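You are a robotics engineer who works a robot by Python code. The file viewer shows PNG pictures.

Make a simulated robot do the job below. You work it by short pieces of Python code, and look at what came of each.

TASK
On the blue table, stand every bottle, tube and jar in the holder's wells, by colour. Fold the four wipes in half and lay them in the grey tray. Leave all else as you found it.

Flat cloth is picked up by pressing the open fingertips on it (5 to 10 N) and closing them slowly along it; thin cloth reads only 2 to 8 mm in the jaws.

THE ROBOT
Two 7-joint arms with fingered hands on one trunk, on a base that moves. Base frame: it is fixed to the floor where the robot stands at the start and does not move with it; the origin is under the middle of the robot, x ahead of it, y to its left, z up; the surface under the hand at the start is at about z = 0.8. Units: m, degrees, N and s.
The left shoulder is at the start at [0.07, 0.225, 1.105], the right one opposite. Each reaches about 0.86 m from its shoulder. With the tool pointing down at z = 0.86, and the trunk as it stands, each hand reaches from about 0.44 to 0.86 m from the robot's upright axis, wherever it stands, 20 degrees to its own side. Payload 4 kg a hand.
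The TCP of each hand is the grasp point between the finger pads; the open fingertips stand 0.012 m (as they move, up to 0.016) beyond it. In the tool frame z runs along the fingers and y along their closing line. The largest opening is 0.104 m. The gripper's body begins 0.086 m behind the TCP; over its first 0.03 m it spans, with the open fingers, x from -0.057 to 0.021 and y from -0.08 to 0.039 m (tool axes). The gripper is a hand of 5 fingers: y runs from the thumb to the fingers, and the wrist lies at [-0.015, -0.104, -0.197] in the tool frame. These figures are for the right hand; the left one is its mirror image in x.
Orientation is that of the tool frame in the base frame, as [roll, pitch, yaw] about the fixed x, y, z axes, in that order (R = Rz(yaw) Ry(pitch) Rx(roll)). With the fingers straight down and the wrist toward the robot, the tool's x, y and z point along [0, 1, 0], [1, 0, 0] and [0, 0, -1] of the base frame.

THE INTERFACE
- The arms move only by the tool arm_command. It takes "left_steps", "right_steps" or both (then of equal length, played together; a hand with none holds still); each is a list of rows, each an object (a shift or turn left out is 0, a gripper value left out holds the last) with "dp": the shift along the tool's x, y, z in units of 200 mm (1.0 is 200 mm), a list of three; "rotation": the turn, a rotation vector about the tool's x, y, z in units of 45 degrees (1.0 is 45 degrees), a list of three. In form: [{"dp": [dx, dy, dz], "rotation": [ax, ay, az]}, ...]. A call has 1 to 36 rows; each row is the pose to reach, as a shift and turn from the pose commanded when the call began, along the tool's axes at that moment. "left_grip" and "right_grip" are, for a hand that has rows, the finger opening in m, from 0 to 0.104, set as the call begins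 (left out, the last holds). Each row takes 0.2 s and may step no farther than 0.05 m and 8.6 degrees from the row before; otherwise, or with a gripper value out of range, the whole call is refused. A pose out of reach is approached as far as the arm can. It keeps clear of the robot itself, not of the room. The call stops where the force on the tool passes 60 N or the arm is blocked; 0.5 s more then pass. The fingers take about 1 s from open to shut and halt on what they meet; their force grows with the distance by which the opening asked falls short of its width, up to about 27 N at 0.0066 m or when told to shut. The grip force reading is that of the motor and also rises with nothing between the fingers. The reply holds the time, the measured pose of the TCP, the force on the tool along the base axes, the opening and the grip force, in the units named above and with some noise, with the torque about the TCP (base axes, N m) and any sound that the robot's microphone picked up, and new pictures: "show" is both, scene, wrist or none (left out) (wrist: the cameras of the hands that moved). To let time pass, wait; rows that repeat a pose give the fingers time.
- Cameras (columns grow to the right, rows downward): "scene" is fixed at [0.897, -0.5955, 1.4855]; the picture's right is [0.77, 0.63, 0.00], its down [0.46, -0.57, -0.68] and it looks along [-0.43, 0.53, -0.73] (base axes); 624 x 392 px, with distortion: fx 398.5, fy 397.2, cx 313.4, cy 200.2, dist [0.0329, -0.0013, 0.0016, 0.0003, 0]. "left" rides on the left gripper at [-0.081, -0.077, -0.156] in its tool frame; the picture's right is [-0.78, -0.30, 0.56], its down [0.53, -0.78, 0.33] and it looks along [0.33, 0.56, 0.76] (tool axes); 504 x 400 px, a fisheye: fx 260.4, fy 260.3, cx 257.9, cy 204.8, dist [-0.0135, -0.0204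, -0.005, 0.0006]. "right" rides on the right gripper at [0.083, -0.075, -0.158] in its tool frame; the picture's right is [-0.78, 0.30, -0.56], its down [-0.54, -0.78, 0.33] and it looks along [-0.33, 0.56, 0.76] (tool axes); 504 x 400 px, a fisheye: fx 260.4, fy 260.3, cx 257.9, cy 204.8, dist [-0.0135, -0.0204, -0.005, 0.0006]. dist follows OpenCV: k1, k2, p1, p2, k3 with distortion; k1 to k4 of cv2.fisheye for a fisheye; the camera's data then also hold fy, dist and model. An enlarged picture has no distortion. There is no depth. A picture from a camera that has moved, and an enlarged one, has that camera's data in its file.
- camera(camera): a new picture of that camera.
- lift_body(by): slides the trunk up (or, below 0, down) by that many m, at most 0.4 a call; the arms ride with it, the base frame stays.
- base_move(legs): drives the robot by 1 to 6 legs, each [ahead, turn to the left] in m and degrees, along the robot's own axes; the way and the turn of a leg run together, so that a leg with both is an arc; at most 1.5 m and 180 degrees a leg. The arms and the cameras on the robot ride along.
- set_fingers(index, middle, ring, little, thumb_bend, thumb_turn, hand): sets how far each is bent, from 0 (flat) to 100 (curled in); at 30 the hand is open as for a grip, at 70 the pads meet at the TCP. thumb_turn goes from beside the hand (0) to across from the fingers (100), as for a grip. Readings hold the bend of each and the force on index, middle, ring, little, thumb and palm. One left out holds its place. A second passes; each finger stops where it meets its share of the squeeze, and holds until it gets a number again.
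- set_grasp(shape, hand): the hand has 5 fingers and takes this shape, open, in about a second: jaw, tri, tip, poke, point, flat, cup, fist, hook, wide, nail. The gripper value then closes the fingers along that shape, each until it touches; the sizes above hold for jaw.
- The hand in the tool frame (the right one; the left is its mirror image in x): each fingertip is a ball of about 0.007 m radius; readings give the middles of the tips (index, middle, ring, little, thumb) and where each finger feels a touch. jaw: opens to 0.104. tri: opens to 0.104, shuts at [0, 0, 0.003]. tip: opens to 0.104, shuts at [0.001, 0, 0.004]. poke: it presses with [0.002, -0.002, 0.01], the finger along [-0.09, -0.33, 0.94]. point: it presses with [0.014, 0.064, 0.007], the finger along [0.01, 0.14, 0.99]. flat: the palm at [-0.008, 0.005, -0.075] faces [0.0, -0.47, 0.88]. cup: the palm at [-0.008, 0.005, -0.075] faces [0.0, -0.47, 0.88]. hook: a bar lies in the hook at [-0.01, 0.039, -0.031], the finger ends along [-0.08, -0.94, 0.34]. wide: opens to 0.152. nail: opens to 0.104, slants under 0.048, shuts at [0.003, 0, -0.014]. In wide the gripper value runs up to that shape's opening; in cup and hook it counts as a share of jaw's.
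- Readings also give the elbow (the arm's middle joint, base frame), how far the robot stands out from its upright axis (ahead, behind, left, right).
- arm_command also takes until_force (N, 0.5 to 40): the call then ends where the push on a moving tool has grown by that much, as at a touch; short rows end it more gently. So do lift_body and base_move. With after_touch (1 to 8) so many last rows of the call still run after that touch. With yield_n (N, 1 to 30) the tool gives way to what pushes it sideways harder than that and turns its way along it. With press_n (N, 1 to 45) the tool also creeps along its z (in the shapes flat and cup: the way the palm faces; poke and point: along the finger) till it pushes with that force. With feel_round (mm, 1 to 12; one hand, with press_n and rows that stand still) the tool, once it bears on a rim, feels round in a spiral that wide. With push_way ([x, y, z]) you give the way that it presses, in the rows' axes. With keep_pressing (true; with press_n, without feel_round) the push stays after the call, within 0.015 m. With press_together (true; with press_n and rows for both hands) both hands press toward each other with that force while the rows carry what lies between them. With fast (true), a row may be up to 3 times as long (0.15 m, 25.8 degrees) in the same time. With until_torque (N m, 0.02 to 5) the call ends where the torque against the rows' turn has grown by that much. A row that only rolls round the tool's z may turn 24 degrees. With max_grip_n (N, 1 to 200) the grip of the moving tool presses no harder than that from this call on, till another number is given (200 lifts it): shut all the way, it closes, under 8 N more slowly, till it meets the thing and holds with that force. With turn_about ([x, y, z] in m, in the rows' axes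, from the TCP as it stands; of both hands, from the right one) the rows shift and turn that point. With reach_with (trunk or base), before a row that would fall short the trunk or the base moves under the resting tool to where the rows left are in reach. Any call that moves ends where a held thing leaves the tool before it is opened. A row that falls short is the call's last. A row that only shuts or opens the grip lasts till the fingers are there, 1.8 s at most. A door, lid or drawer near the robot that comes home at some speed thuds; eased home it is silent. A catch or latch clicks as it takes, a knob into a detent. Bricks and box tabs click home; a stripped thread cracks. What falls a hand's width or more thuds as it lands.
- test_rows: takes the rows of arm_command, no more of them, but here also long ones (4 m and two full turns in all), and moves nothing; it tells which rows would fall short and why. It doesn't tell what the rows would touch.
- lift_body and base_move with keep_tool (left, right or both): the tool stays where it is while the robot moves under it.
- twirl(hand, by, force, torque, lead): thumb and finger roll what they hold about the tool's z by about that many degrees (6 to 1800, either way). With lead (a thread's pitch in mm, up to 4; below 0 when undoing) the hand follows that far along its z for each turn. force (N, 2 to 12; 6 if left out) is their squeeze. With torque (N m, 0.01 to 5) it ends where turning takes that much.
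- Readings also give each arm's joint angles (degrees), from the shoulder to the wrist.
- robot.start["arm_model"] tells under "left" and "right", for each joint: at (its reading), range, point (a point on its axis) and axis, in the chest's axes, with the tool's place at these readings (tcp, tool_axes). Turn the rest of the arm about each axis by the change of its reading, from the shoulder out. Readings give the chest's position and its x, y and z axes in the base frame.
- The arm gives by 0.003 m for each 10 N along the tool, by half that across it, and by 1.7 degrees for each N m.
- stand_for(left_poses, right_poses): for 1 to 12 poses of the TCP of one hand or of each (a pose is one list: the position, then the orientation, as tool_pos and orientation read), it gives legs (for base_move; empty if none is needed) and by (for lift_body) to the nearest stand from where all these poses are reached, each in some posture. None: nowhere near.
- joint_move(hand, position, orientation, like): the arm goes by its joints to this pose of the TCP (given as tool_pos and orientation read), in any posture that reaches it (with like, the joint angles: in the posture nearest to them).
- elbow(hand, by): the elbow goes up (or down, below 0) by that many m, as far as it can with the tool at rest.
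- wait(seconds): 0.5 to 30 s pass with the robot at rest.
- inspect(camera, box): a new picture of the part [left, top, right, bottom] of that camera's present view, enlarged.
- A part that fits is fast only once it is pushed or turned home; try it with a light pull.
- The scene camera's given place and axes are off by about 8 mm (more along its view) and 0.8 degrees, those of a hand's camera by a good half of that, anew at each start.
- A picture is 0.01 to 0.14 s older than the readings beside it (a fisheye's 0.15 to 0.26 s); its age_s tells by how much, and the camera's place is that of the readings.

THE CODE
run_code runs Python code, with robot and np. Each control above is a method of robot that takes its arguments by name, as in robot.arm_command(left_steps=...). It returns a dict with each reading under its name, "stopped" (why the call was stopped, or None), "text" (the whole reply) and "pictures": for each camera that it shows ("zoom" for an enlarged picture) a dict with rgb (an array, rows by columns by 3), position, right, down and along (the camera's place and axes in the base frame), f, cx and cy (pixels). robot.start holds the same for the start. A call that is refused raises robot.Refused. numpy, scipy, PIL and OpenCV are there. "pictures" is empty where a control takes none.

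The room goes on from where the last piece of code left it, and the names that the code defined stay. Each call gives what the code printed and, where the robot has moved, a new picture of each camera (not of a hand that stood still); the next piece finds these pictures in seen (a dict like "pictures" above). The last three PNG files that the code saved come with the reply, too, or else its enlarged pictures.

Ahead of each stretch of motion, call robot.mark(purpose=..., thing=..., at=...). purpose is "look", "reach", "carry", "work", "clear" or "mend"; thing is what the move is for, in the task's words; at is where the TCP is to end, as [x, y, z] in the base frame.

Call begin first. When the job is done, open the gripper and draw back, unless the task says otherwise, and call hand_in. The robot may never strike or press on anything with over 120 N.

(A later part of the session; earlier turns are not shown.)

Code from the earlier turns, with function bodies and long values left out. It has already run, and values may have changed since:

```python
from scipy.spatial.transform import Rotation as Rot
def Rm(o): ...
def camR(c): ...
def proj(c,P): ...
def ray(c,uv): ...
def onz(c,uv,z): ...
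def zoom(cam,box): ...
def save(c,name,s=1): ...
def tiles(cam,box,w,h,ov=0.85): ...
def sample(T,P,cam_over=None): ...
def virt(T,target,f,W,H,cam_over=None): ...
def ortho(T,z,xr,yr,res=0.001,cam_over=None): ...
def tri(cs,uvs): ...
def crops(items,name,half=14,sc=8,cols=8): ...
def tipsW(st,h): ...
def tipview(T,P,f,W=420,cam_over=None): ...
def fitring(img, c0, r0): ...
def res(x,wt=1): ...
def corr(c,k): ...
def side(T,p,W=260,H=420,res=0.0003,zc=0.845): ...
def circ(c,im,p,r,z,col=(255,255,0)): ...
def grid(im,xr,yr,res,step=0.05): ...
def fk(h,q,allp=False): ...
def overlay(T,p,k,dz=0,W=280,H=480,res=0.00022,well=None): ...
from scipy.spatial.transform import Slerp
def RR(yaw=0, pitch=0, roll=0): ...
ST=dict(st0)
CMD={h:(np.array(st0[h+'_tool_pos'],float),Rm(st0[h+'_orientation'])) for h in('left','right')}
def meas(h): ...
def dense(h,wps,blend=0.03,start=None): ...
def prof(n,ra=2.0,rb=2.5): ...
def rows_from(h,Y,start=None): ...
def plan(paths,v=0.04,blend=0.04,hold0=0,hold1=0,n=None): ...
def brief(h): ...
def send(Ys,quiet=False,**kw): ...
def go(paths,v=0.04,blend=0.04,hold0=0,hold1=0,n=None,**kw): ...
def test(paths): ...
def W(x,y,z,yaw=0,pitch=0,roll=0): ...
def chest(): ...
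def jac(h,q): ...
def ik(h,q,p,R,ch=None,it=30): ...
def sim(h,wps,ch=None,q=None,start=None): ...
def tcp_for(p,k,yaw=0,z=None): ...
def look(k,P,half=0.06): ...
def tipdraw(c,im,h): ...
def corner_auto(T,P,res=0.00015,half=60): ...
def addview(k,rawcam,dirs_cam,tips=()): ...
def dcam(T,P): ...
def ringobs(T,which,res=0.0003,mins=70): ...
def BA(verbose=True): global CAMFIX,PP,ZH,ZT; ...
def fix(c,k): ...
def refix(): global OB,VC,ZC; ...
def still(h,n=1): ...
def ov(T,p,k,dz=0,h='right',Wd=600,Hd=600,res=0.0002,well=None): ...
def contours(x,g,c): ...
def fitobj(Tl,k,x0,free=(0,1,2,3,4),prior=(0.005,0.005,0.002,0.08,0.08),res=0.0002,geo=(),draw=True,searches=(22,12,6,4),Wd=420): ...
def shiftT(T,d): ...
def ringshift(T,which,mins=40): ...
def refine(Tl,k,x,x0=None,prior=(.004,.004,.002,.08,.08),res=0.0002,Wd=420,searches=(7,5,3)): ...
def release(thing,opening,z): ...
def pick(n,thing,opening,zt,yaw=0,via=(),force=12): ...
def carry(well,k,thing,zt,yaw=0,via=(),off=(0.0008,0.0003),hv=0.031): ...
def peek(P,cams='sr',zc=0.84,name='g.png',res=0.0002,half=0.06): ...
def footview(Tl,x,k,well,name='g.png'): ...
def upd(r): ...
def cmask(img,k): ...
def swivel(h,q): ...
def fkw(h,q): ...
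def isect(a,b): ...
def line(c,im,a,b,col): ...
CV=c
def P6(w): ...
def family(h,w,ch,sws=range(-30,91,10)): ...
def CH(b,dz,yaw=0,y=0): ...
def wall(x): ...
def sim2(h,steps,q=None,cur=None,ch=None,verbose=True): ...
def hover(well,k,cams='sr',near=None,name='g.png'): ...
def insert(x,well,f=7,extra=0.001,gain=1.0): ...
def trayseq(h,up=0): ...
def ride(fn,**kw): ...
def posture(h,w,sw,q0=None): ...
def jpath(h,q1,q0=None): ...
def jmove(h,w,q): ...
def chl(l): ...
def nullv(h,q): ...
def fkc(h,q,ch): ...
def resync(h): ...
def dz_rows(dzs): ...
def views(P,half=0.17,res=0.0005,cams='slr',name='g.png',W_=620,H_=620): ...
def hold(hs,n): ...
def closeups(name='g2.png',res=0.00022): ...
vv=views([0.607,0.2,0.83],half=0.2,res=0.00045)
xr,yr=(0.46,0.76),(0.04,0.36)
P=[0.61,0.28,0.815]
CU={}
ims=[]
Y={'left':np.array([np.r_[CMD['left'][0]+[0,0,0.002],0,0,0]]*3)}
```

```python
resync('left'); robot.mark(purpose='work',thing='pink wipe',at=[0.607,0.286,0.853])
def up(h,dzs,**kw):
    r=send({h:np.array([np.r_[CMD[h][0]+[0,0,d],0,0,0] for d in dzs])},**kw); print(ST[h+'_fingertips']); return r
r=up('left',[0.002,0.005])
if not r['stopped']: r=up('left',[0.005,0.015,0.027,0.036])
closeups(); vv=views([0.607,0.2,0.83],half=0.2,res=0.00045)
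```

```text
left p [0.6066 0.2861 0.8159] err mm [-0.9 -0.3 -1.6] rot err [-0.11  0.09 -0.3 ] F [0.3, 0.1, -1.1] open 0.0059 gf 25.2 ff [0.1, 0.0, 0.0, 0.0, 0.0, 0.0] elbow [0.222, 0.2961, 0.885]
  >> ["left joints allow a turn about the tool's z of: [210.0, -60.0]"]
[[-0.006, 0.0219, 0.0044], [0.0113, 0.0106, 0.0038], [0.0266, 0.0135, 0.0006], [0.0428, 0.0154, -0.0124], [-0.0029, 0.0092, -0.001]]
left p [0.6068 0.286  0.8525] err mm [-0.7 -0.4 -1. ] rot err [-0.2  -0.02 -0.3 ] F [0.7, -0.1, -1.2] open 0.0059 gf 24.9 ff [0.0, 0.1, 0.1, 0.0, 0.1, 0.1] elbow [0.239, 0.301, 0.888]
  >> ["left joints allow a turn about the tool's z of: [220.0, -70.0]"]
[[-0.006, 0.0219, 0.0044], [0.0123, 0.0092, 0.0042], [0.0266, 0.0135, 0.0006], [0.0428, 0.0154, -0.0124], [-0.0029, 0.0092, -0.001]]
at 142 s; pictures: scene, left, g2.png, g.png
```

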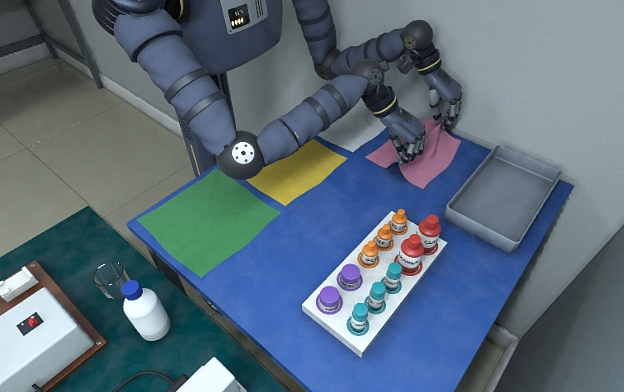

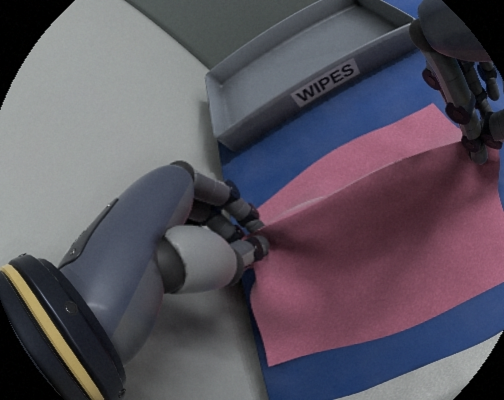

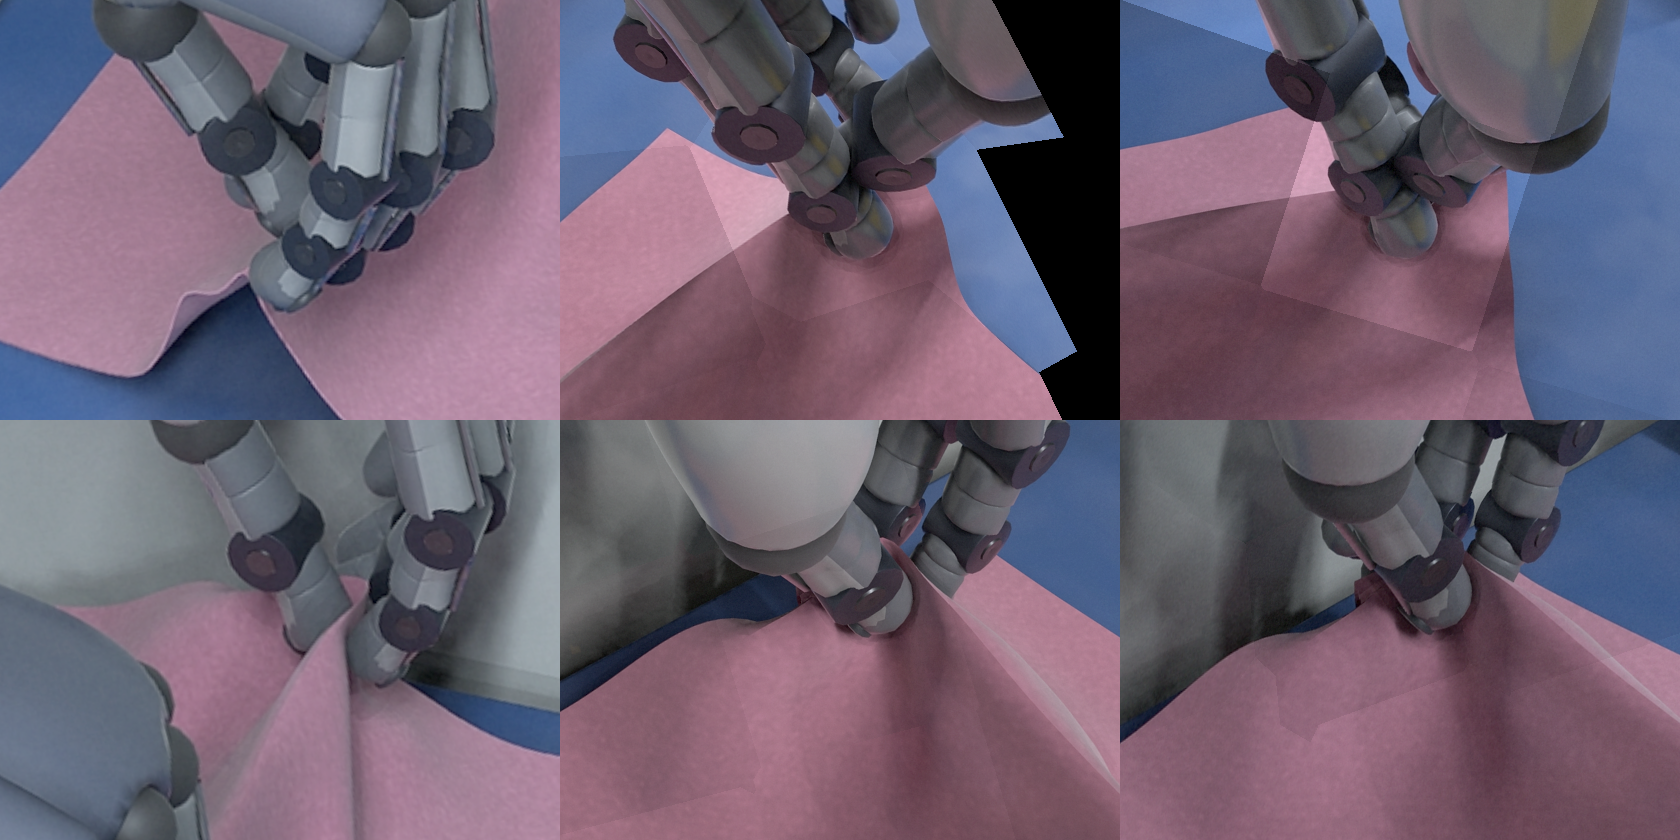

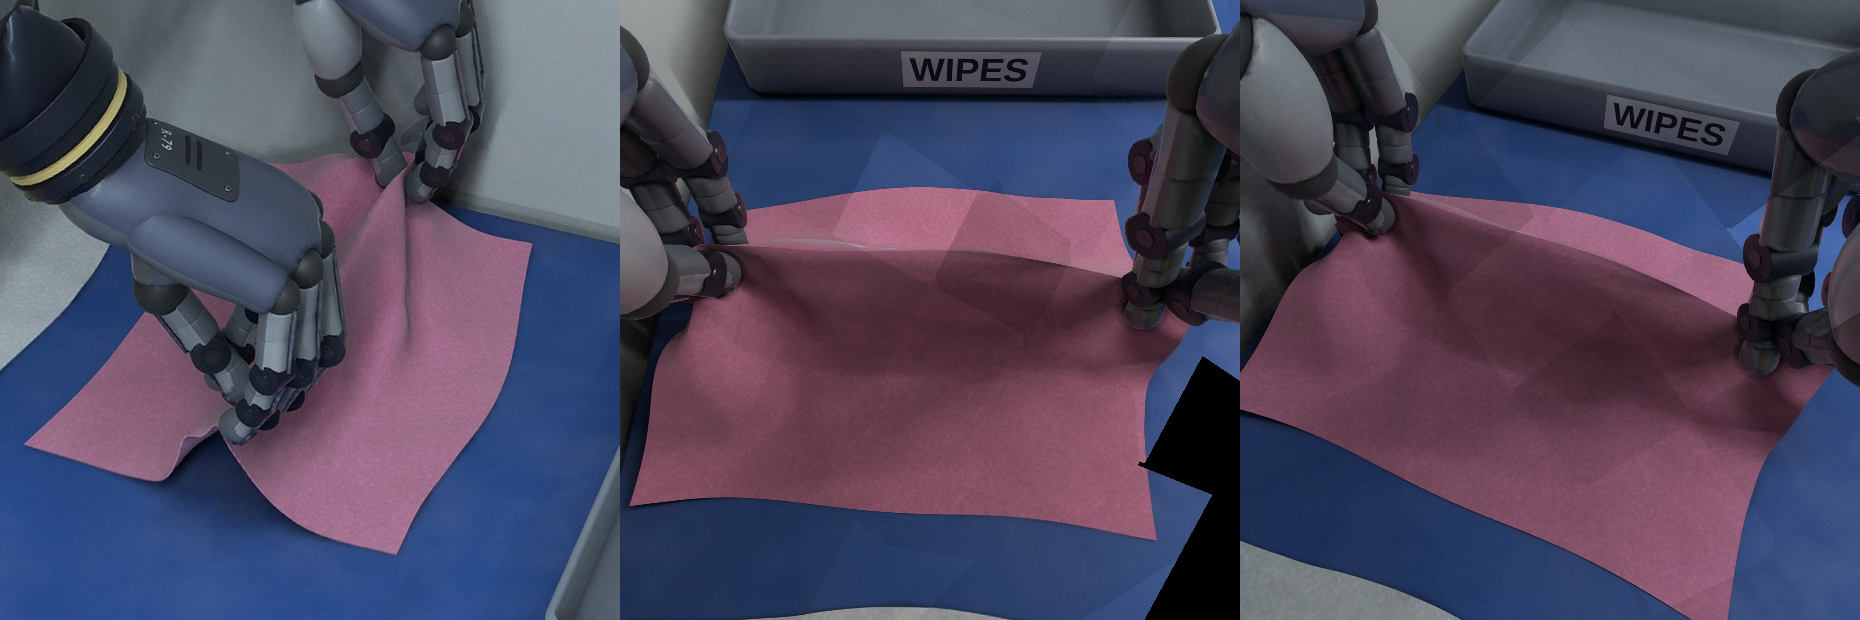

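```python
for h in CMD: resync(h)
PL=[W(.615,.268,.925,6,6),W(.68,.256,.975,5,15),W(.872,.254,.98,4,30)]
PR=[W(.618,.096,.925,22,6),W(.69,.084,.975,22,15),W(.885,.082,.98,23,30)]
sim2('left',PL); sim2('right',PR); print(test({'left':PL,'right':PR})['text'].split('\nleft fingertips')[0])
def plan2(PL,PR,v=0.025,blend=0.05,hold0=0,hold1=0,n=None):
    # both hands on one clock: same waypoint timing
    def raw(h,wps):
        P=np.array([CMD[h][0]]+[w[0] for w in wps]); Q=Rot.from_matrix(np.array([CMD[h][1]]+[w[1] for w in wps])); return P,Q
    D={'left':raw('left',PL),'right':raw('right',PR)}
    L=np.max([[max(np.linalg.norm(P[i+1]-P[i]),(Q[i].inv()*Q[i+1]).magnitude()*0.25,1e-4) for i in range(len(P)-1)] for P,Q in D.values()],axis=0)
    s=np.r_[0,np.cumsum(L)]; m=max(int(s[-1]/0.001),10); u=np.linspace(0,s[-1],m)
    if n is None:
        n=1
        while np.diff(np.r_[0,prof(n)]).max()*s[-1]>v: n+=1
    fr=np.r_[np.zeros(hold0),prof(n),np.ones(hold1)]; out={}
    for h,(P,Q) in D.items():
        Y=np.c_[np.c_[[np.interp(u,s,P[:,i]) for i in range(3)]].T,(Q[0].inv()*Slerp(s,Q)(np.clip(u,0,s[-1]))).as_rotvec()]; k=min(int(blend/2/(s[-1]/m)),m-2)
        if k>0 and len(P)>2:
            Yp=np.r_[2*Y[0]-Y[k:0:-1],Y,2*Y[-1]-Y[-2:-k-2:-1]]; Y=np.c_[[np.convolve(Yp[:,i],np.ones(2*k+1)/(2*k+1),'valid') for i in range(6)]].T
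        out[h]=np.c_[[np.interp(fr*s[-1],u,Y[:,i]) for i in range(6)]].T
    return out
robot.mark(purpose='carry',thing='pink wipe',at=[0.805,0.082,0.825])
r=send(plan2(PL,PR,v=0.026)); print(ST['left_joint angles'],ST['stands out'])
vv=views([0.87,0.17,0.92],half=0.2,res=0.0005)
```

```text
[0.615 0.268 0.925] q [ 12  12   2 126   8 -95  10] sw 12 e 0.000 elb [0.27 0.3  0.89] wall 0.015 tab 0.042 chest 0.076 lim 18
[0.68  0.256 0.975] q [ 22  11  -1 120   5 -90  10] sw 11 e 0.000 elb [0.32 0.29 0.91] wall 0.019 tab 0.051 chest 0.073 lim 20
[0.872 0.254 0.98 ] q [ 39   8  -5  81   2 -53   8] sw 9 e 0.000 elb [0.4  0.27 0.96] wall 0.025 tab 0.068 chest 0.070 lim 28
[0.618 0.096 0.925] q [ 51   7 -66 103  18 -87  52] sw 50 e 0.000 elb [ 0.44 -0.25  1.  ] wall 0.266 tab 0.143 chest 0.063 lim 28
[0.69  0.084 0.975] q [ 56   9 -62  98  18 -78  48] sw 52 e 0.000 elb [ 0.46 -0.26  1.03] wall 0.289 tab 0.163 chest 0.070 lim 31
[0.885 0.082 0.98 ] q [ 65   0 -59  54  18 -36  37] sw 53 e 0.000 elb [ 0.48 -0.21  1.07] wall 0.306 tab 0.184 chest 0.063 lim 23
every row is in reach
left p [0.8718 0.2525 0.9799] err mm [-0.2 -1.5 -0.1] rot err [-0.31  0.08 -0.5 ] F [0.3, -0.7, 0.1] open 0.0056 gf 25.1 ff [0.1, 0.1, 0.0, 0.0, 0.0, 0.0] elbow [0.402, 0.294, 0.97]
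right p [0.884  0.0813 0.9811] err mm [-1.  -0.7  1.1] rot err [ 0.3 -0.2 -0.2] F [-1.0, 0.2, 0.7] open 0.0 gf 25.0 ff [0.0, 0.1, 0.0, 0.1, 0.0, 0.0] elbow [0.483, -0.212, 1.073]
  >> ["left joints allow a turn about the tool's z of: [100.0, -120.0]", "right joints allow a turn about the tool's z of: [50.0, -20.0]"]
[39.9, 12.7, -10.2, 80.7, 4.3, -52.6, 13.8] [0.81, 0.27, 0.36, 0.31]
at 146 s; pictures: scene, right, left, g.png
```

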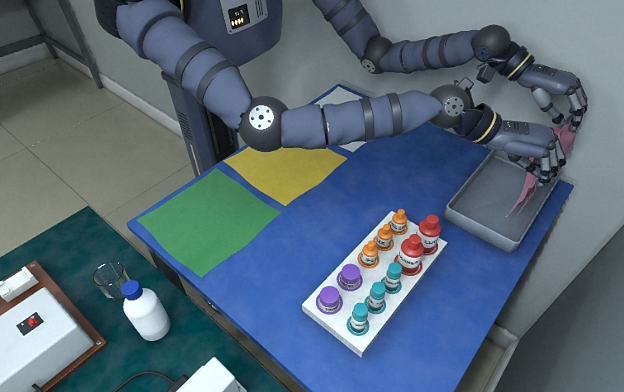

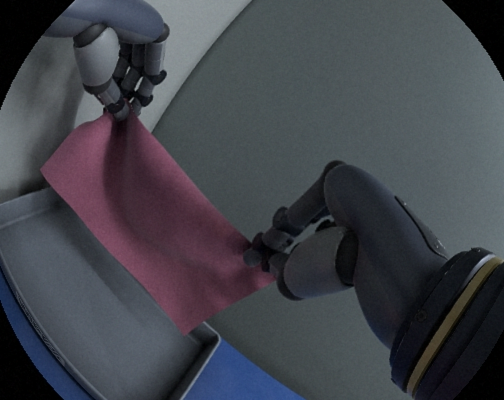

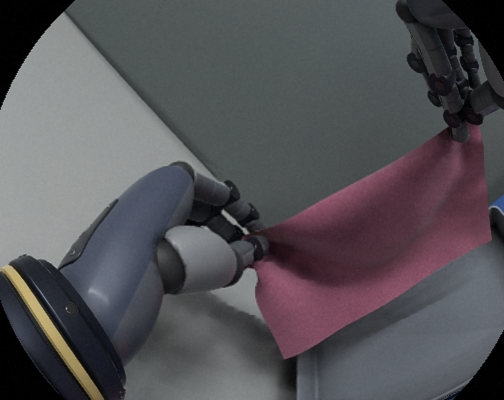

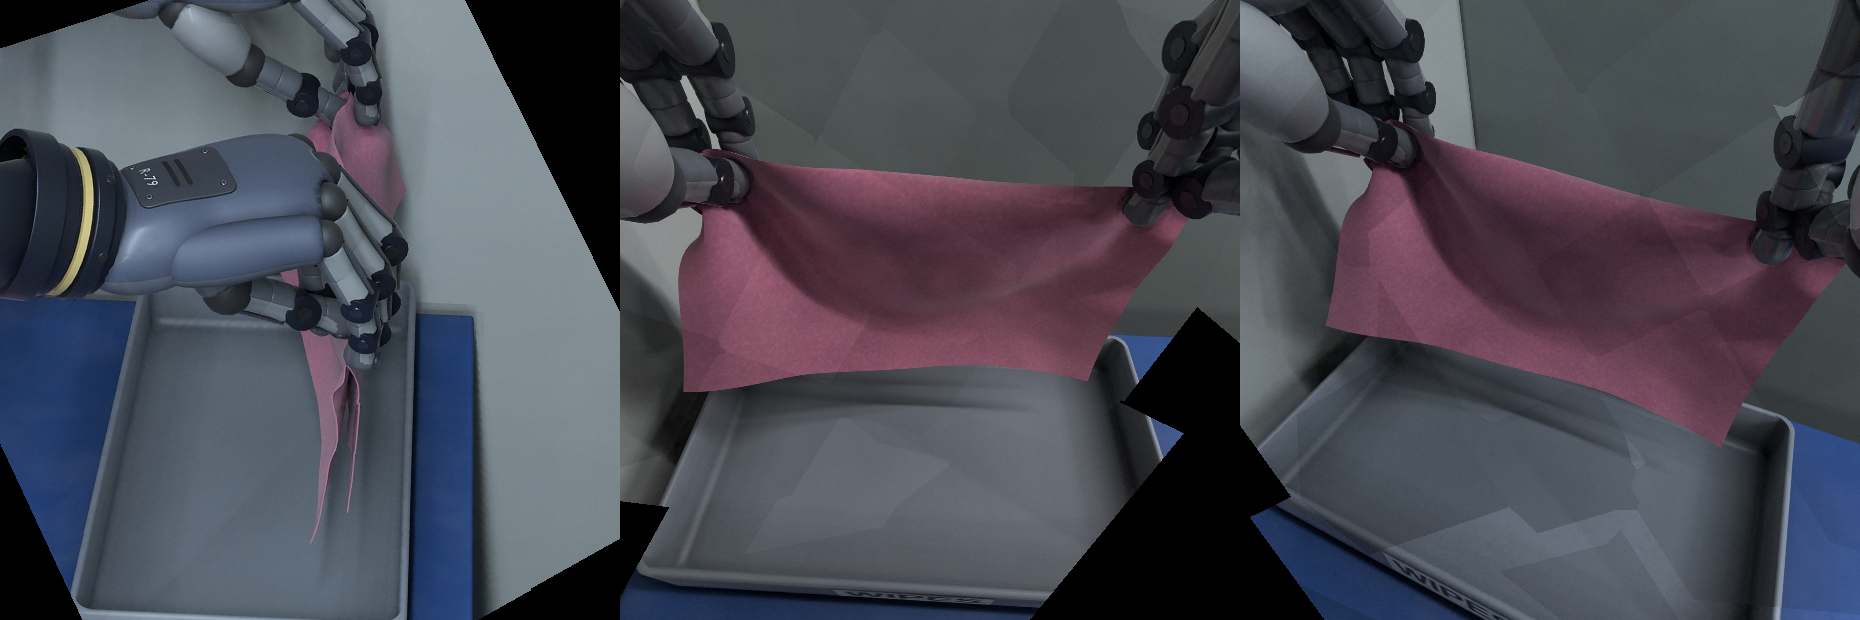

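```python
c={k:vv[k][1] for k in vv}
print('nearL',tri([c['l'],c['r']],[(64,392),(87,325)]))
A,e=tri([c['s'],c['l'],c['r']],[(311,542),(468,380),(481,445)]); print('nearR',A,e)
d=ray(c['s'],(348,513))[0]; print('farR',c['s']['position']+d*(A[1]-c['s']['position'][1])/d[1])
for uv in[(406,190),(281,272),(350,366)]:
    d=ray(c['s'],uv)[0]; print(uv,[ (c['s']['position']+d*(yy-c['s']['position'][1])/d[1]).round(3) for yy in(0.29,0.06)])
P=[0.88,0.2,0.92]; T=look('s',P,0.17)[0]; v=virt(T,P,np.linalg.norm(np.array(P)-T[0]['position'])/0.0003,700,1000); save(v,'g.png')
```

```text
nearL (array([0.8347, 0.2918, 0.8936]), [0.3, 0.3])
nearR [0.8739 0.0716 0.8535] [1.3, 1.1, 0.6]
farR [0.8925 0.0716 0.8741]
(406, 190) [array([0.917, 0.29 , 0.915]), array([0.914, 0.06 , 1.063])]
(281, 272) [array([0.848, 0.29 , 0.858]), array([0.863, 0.06 , 1.021])]
(350, 366) [array([0.888, 0.29 , 0.791]), array([0.893, 0.06 , 0.971])]
at 146 s; pictures: g.png
```

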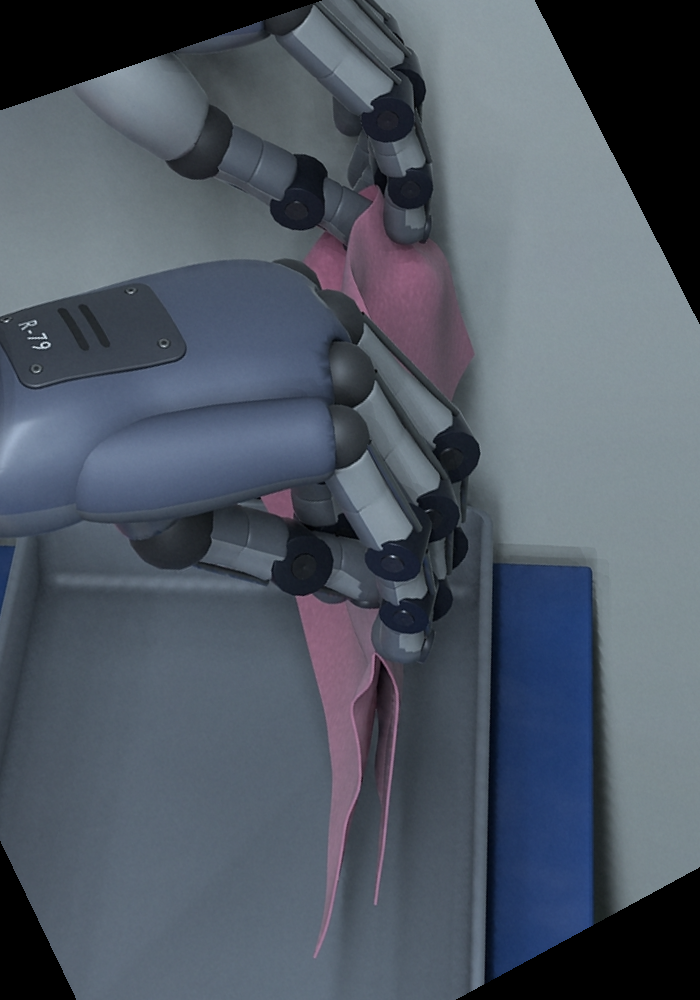

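```python
PL=[W(.925,.255,.965,4,30),W(.932,.255,.898,4,30)]
PR=[W(.903,.081,.975,23,38),W(.907,.081,.932,23,40)]
sim2('left',PL); sim2('right',PR); t_=test({'left':PL,'right':PR})['text'].split('\nleft fingertips')[0]; print(t_)
if t_.startswith('every'):
    r=send(plan2(PL,PR,v=0.018,blend=0.04)); print(ST['left_joint angles'],ST['stands out'])
    vv=views([0.87,0.17,0.86],half=0.2,res=0.00045)
```

```text
[0.925 0.255 0.965] q [ 48  10 -11  62   3 -43  13] sw 16 e 0.000 elb [0.44 0.28 1.  ] wall 0.023 tab 0.135 chest 0.078 lim 33
[0.932 0.255 0.898] q [ 47   9 -11  52   1 -31  14] sw 15 e 0.000 elb [0.43 0.27 1.  ] wall 0.033 tab 0.148 chest 0.074 lim 32
[0.903 0.081 0.975] q [ 62  -1 -57  50   5 -26  44] sw 49 e 0.000 elb [ 0.48 -0.2   1.06] wall 0.323 tab 0.211 chest 0.059 lim 22
[0.907 0.081 0.932] q [ 58  -4 -52  42  -7 -17  49] sw 42 e 0.000 elb [ 0.46 -0.18  1.04] wall 0.326 tab 0.192 chest 0.051 lim 19
every row is in reach
left p [0.9323 0.2529 0.8982] err mm [ 0.3 -2.1  0.2] rot err [-0.31  0.08 -0.5 ] F [-1.1, -1.0, 0.2] open 0.0059 gf 25.1 ff [0.1, 0.0, 0.0, 0.0, 0.1, 0.0] elbow [0.433, 0.279, 0.998]
right p [0.907  0.0802 0.9328] err mm [ 0.  -0.8  0.8] rot err [ 0.06 -0.41 -0.2 ] F [-0.8, 0.1, 1.4] open 0.0 gf 24.9 ff [0.1, 0.0, 0.0, 0.0, 0.0, 0.1] elbow [0.469, -0.193, 1.047]
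  >> ["left joints allow a turn about the tool's z of: [30.0, -70.0]", "right joints allow a turn about the tool's z of: [40.0, -40.0]"]
[47.5, 10.4, -15.2, 51.7, 2.9, -31.2, 16.9] [0.86, 0.27, 0.34, 0.31]
at 149 s; pictures: scene, right, left, g.png
```

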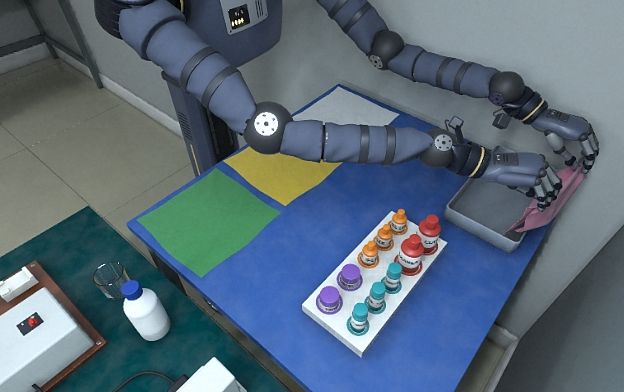

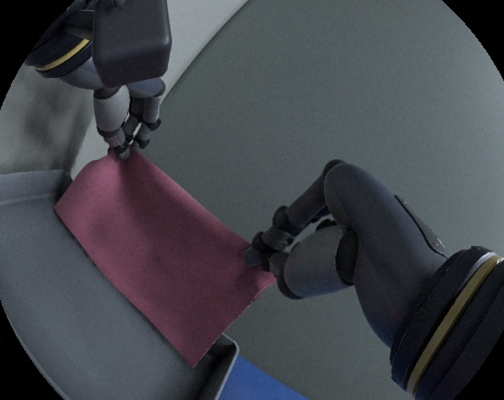

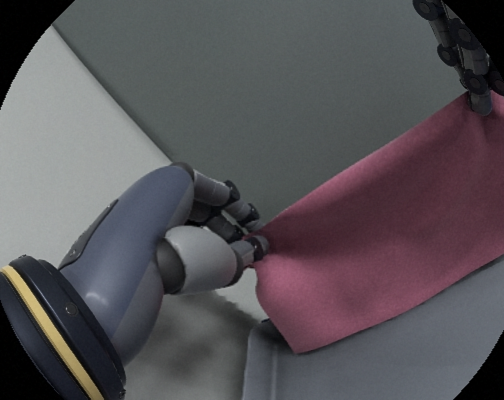

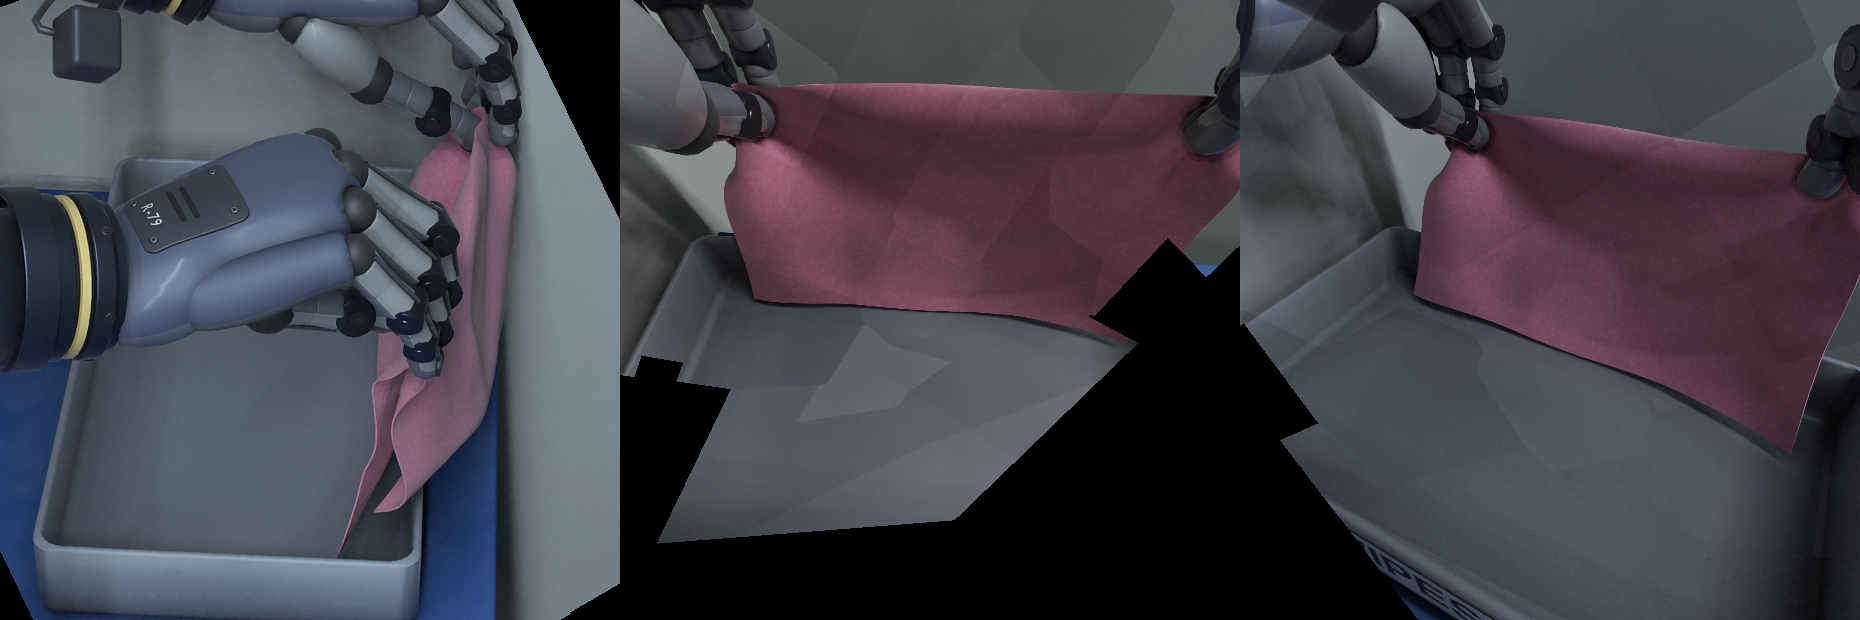

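```python
PL=[W(.865,.255,.893,4,24),W(.822,.255,.877,4,18)]
PR=[W(.865,.081,.92,23,30),W(.83,.081,.893,23,21)]
r=send(plan2(PL,PR,v=0.016,blend=0.03)); print(ST['left_joint angles'],ST['stands out'])
vv=views([0.86,0.17,0.84],half=0.2,res=0.00045)
```

```text
left p [0.8239 0.2477 0.8781] err mm [ 1.9 -7.3  1.1] rot err [-0.08 -0.31 -0.4 ] F [0.5, -0.6, 0.2] open 0.0059 gf 24.8 ff [0.0, 0.0, 0.1, 0.0, 0.0, 0.0] elbow [0.367, 0.308, 0.945]
right p [0.8294 0.0803 0.894 ] err mm [-0.6 -0.7  1. ] rot err [ 0.62 -0.17 -0.1 ] F [-0.4, -0.3, 0.9] open 0.0 gf 25.0 ff [0.1, 0.1, 0.2, 0.1, 0.0, 0.0] elbow [0.477, -0.232, 1.059]
  >> ["left joints allow a turn about the tool's z of: [100.0, -120.0]", "right joints allow a turn about the tool's z of: [60.0, -20.0]", 'the left forearm leant on something, up to 26 N']
[32.3, 15.5, -13.7, 81.4, 7.0, -56.3, 17.1] [0.76, 0.27, 0.37, 0.31]
at 152 s; pictures: scene, right, left, g.png
```

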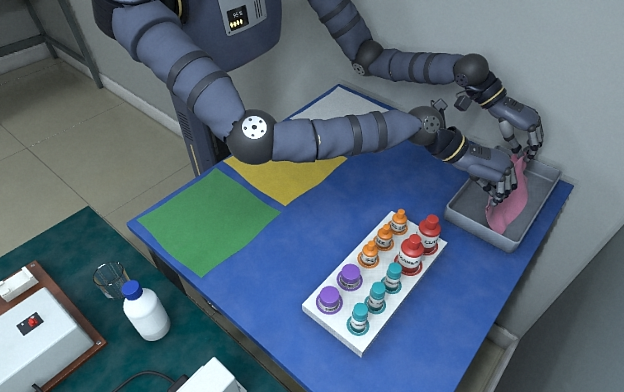

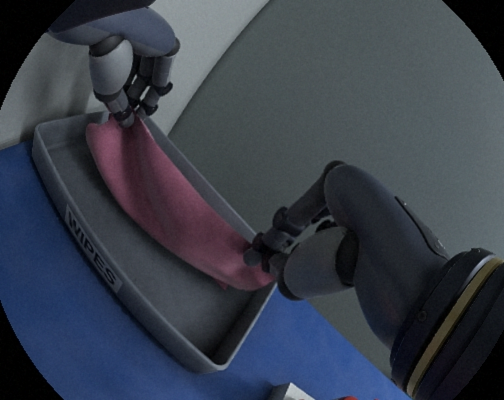

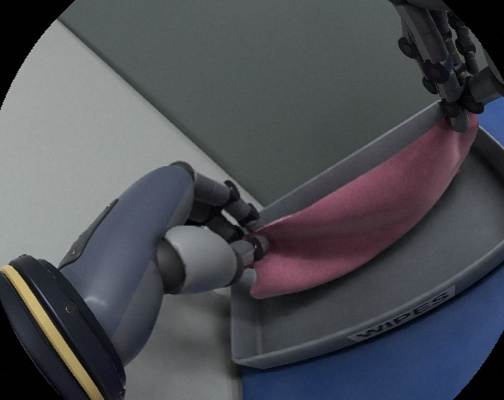

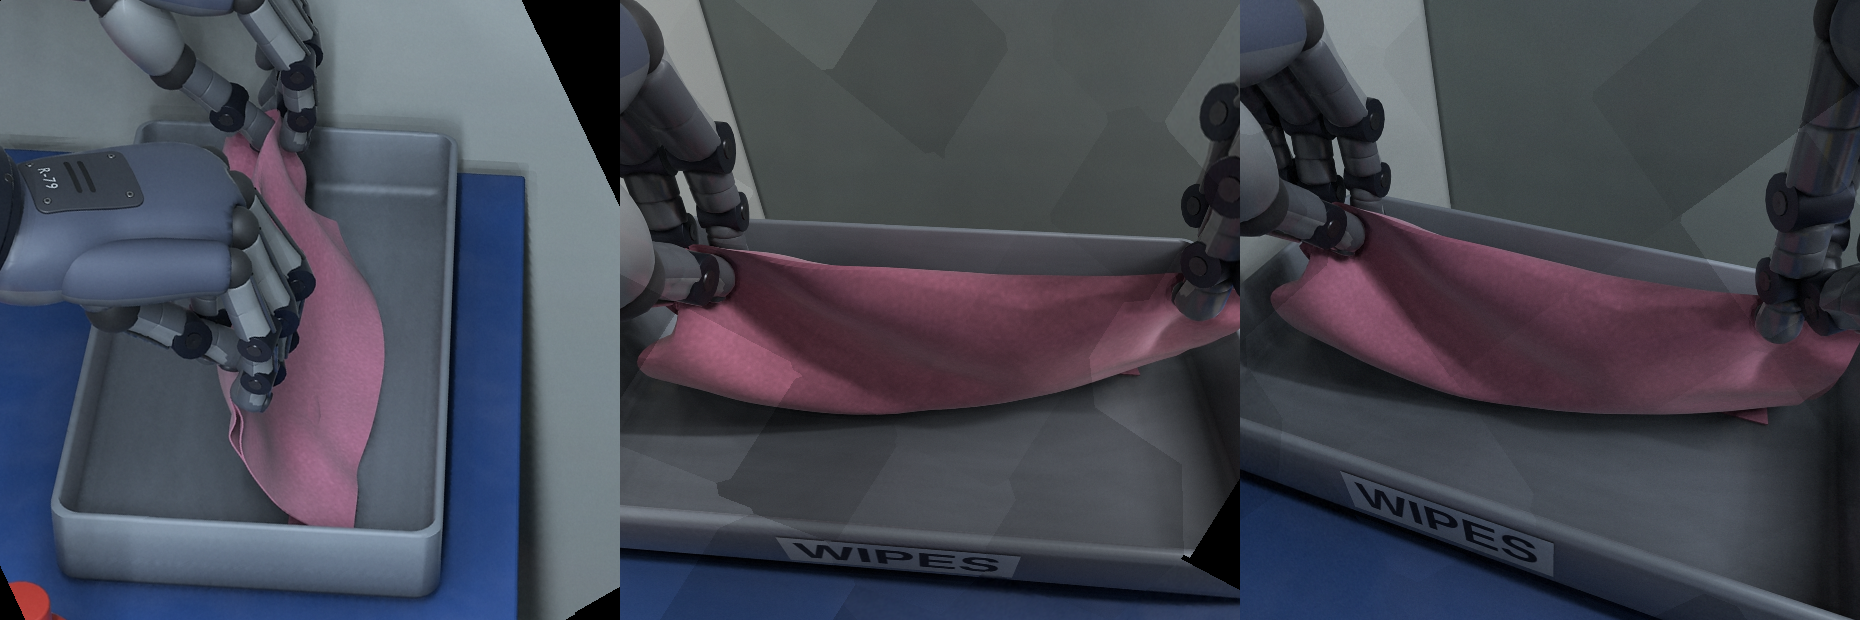

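```python
robot.mark(purpose='mend',thing='pink wipe',at=CMD['left'][0].tolist())
def tuck(by=-0.04):
    r=upd(robot.elbow(hand='left',by=by)); brief('left'); print(r['stopped'],ST['left_joint angles'],'sw %.1f'%swivel('left',ST['left_joint angles']),ST['stands out'],ST['time'])
    print([l for l in r['text'].split('\n') if not l.startswith(('left_','right_','time','trunk','robot x','stands','chest'))]); return r
r=tuck()
```

```text
left p [0.8226 0.2526 0.8767] err mm [ 0.6 -2.4 -0.3] rot err [-0.09 -0.21 -0.2 ] F [1.0, -0.6, 0.8] open 0.0056 gf 25.1 ff [0.1, 0.1, 0.0, 0.0, 0.0, 0.0] elbow [0.366, 0.29, 0.939]
None [31.5, 11.8, -8.9, 81.2, 4.9, -56.6, 12.5] sw 15.6 [0.76, 0.27, 0.35, 0.31] 153.2
['left hand out of reach, approached as far as the arm can: row 1', 'the left forearm leant on something, up to 25 N']
at 153 s; pictures: scene, left
```

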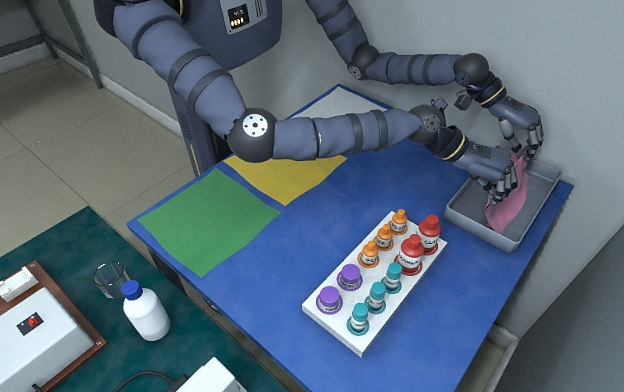

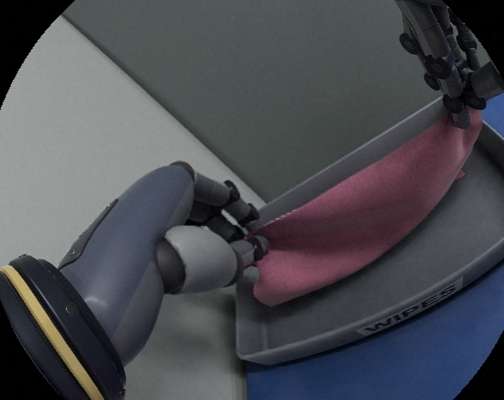

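```python
vv=views([0.845,0.17,0.83],half=0.19,res=0.00035,W_=800,H_=800,name='g.png')
for k in vv: vv[k][1]['rgb']=(255*(vv[k][1]['rgb']/255.)**0.7).astype(np.uint8)
save(vv['s'][1],'g0.png'); save(np.hstack([vv[k][1]['rgb'] for k in 'lr']),'g.png')
```

```text
at 153 s; pictures: g0.png, g.png
```

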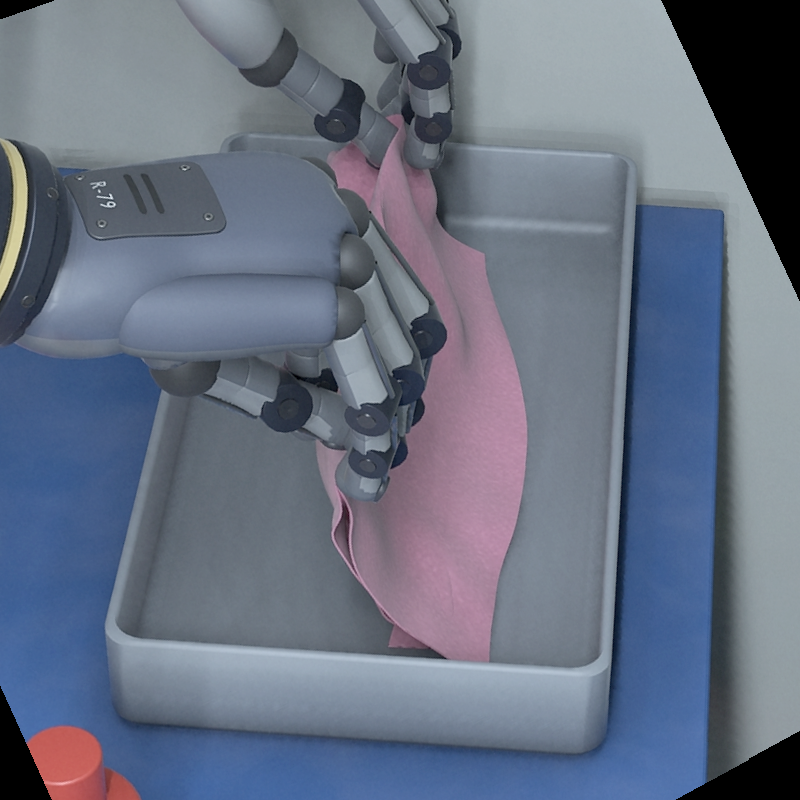

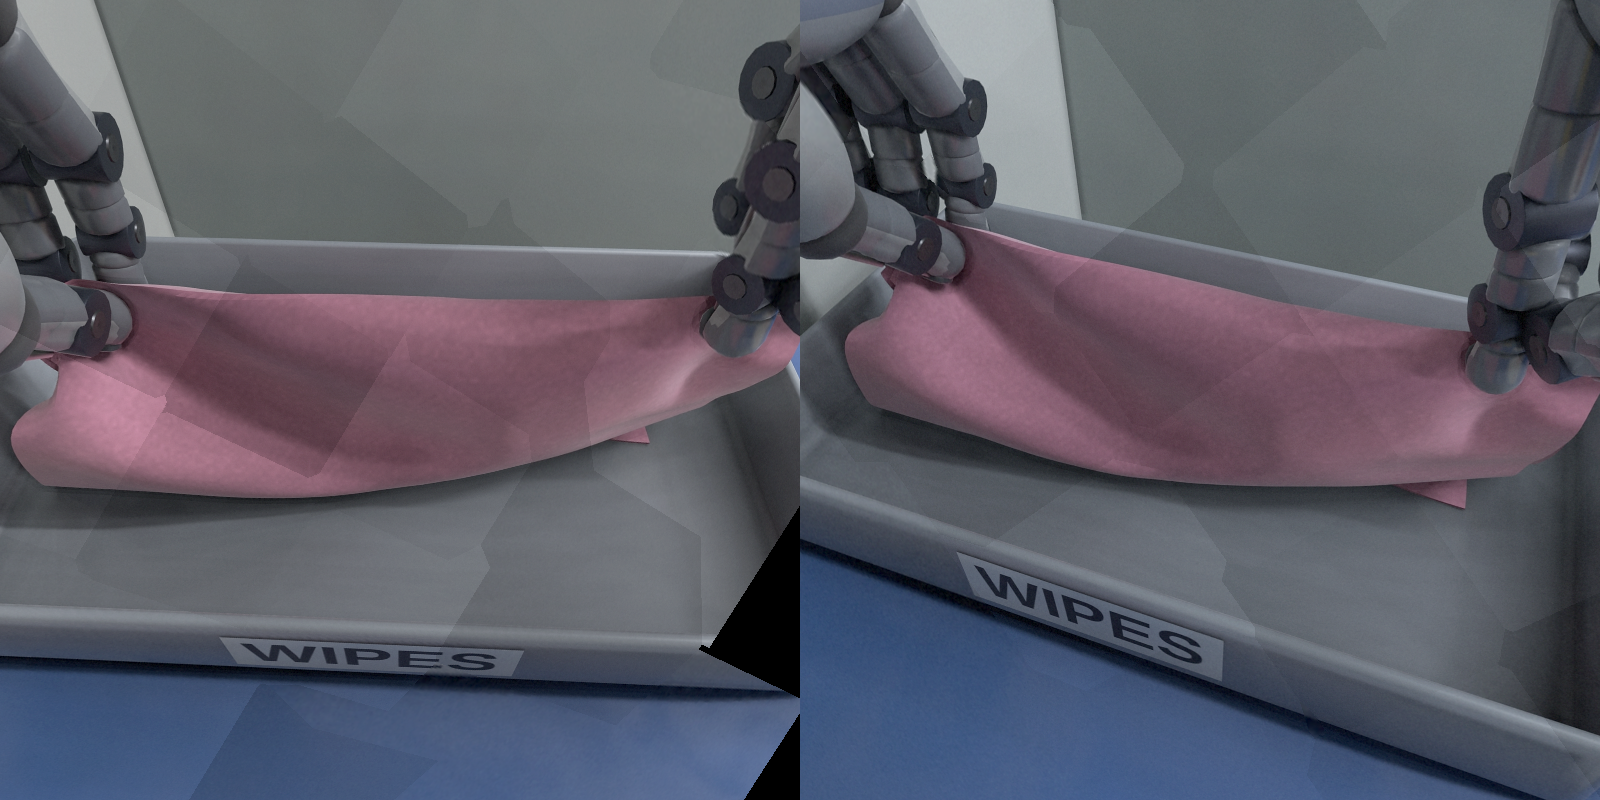

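```python
robot.mark(purpose='mend',thing='pink wipe',at=[0.825,0.084,0.93])
r=go({'right':[W(.825,.084,.93,23,25)]},n=4)
vv=views([0.845,0.14,0.84],half=0.19,res=0.0004,W_=640,H_=700,name='g.png')
```

```text
right p [0.825  0.0833 0.9302] err mm [ 0.  -0.7  0.2] rot err [ 0.06 -0.41 -0.2 ] F [-0.7, 0.0, 0.2] open 0.0 gf 24.9 ff [0.0, 0.0, 0.0, 0.1, 0.1, 0.0] elbow [0.479, -0.248, 1.065]
  >> ["right joints allow a turn about the tool's z of: [70.0, -30.0]"]
at 156 s; pictures: scene, right, g.png
```

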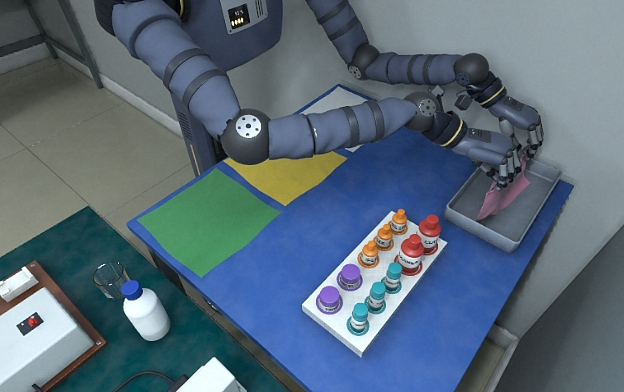

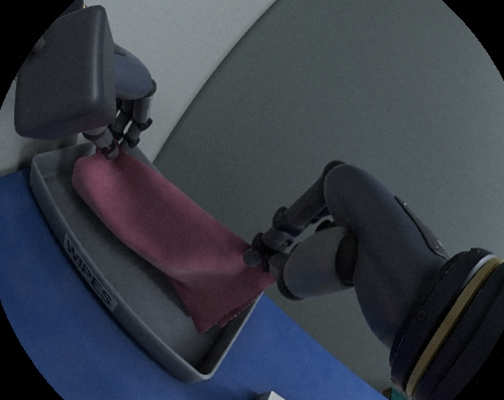

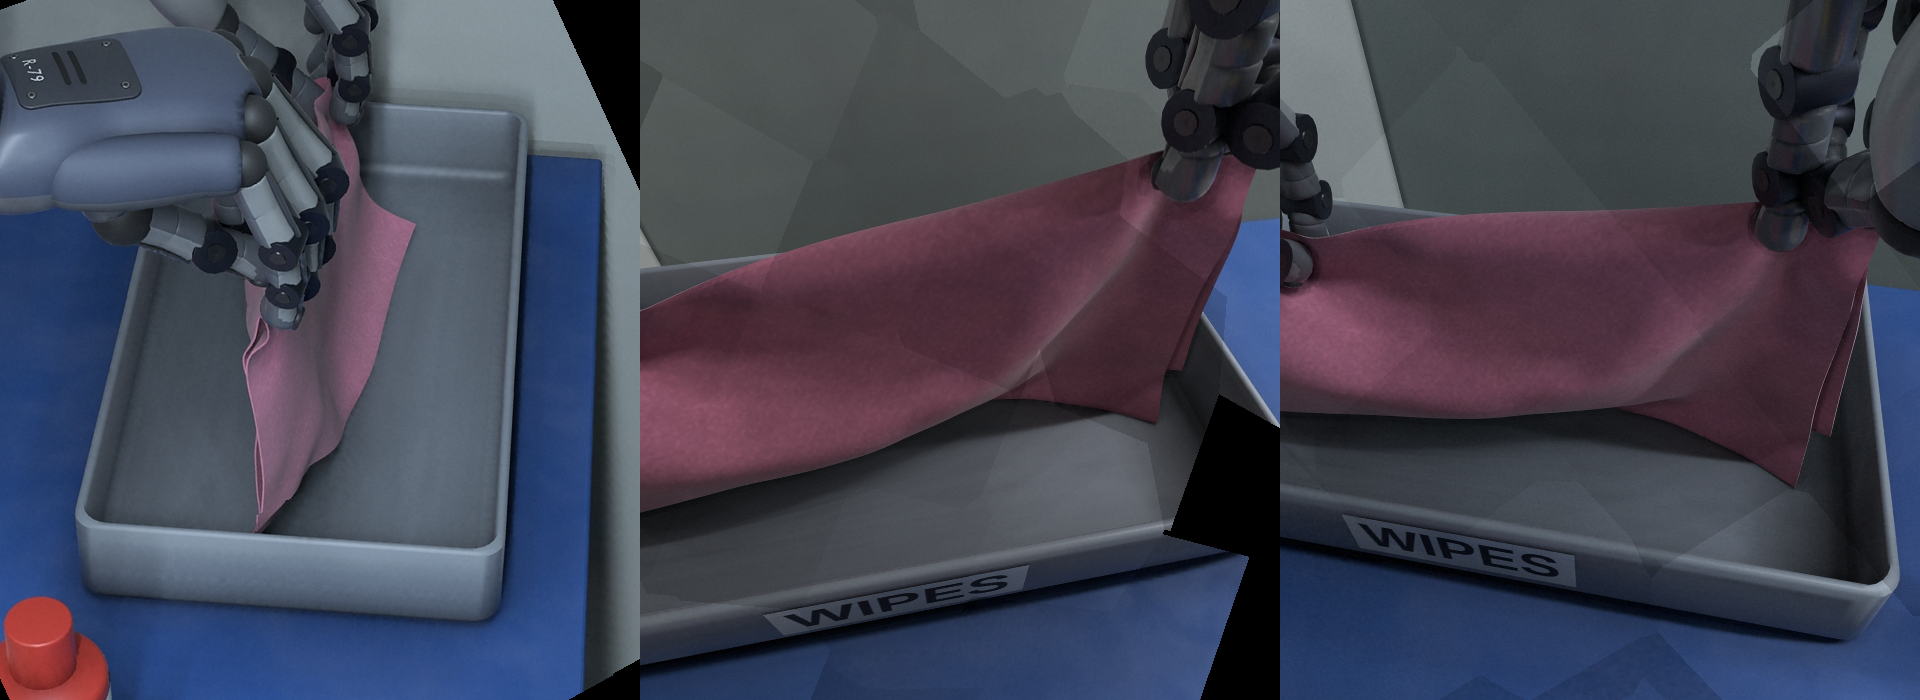

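```python
print('frame legs behind',onz(CV,[(395,405),(300,305)],0.0))
robot.mark(purpose='mend',thing='pink wipe',at=[0.90,0.035,1.08])
r=ride(robot.lift_body,by=0.15)
if not r['stopped']:
    r=ride(robot.base_move,legs=[[-0.155,0.0],[0.12,-24.0],[0.12,24.0]])
print(ST['chest axes'],ST['left_joint angles'])
```

```text
frame legs behind [[-1.7672  0.3907  0.    ]
 [-2.3925  0.4019  0.    ]]
left p [0.8228 0.2538 1.0252] err mm [ 0.4 -1.3 -0.6] rot err [-0.07 -0.23 -0.2 ] F [-0.7, -1.3, -0.5] open 0.0056 gf 25.2 ff [0.1, 0.0, 0.1, 0.0, 0.0, 0.0] elbow [0.366, 0.288, 1.088]
right p [0.825  0.0838 1.0792] err mm [-0.4 -0.3  0.3] rot err [ 0.04 -0.34 -0.1 ] F [0.0, -0.8, 0.5] open 0.0 gf 25.1 ff [0.0, 0.0, 0.1, 0.0, 0.0, 0.1] elbow [0.479, -0.248, 1.215]
stopped None chest [0.111  0.0001 1.3541] [0.1121, 0.0041, 0.2] [0.75, 0.27, 0.35, 0.32] 158.5
left p [0.9005 0.2067 1.0271] err mm [ 0.5 -0.9  0.5] rot err [-0.09  0.02 -0.25] F [0.4, 0.3, 0.1] open 0.0056 gf 25.7 ff [0.0, 0.0, 0.0, 0.0, 0.0, 0.0] elbow [0.445, 0.239, 1.089]
right p [0.9026 0.0365 1.0811] err mm [-0.8 -0.1  1.5] rot err [ 0.18 -0.12 -0.35] F [0.5, 0.7, 0.3] open 0.0 gf 25.2 ff [0.0, 0.0, 0.0, 0.0, 0.0, 0.1] elbow [0.559, -0.296, 1.215]
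stopped None chest [ 0.189  -0.0493  1.3542] [0.1906, -0.0505, 0.3] [0.75, 0.27, 0.35, 0.32] 163.1
[[1.0, 0.0025, 0.0003], [-0.0025, 1.0, -0.0001], [-0.0003, 0.0001, 1.0]] [31.6, 11.5, -8.2, 81.2, 5.1, -57.1, 11.6]
at 163 s; pictures: scene, right, left
```

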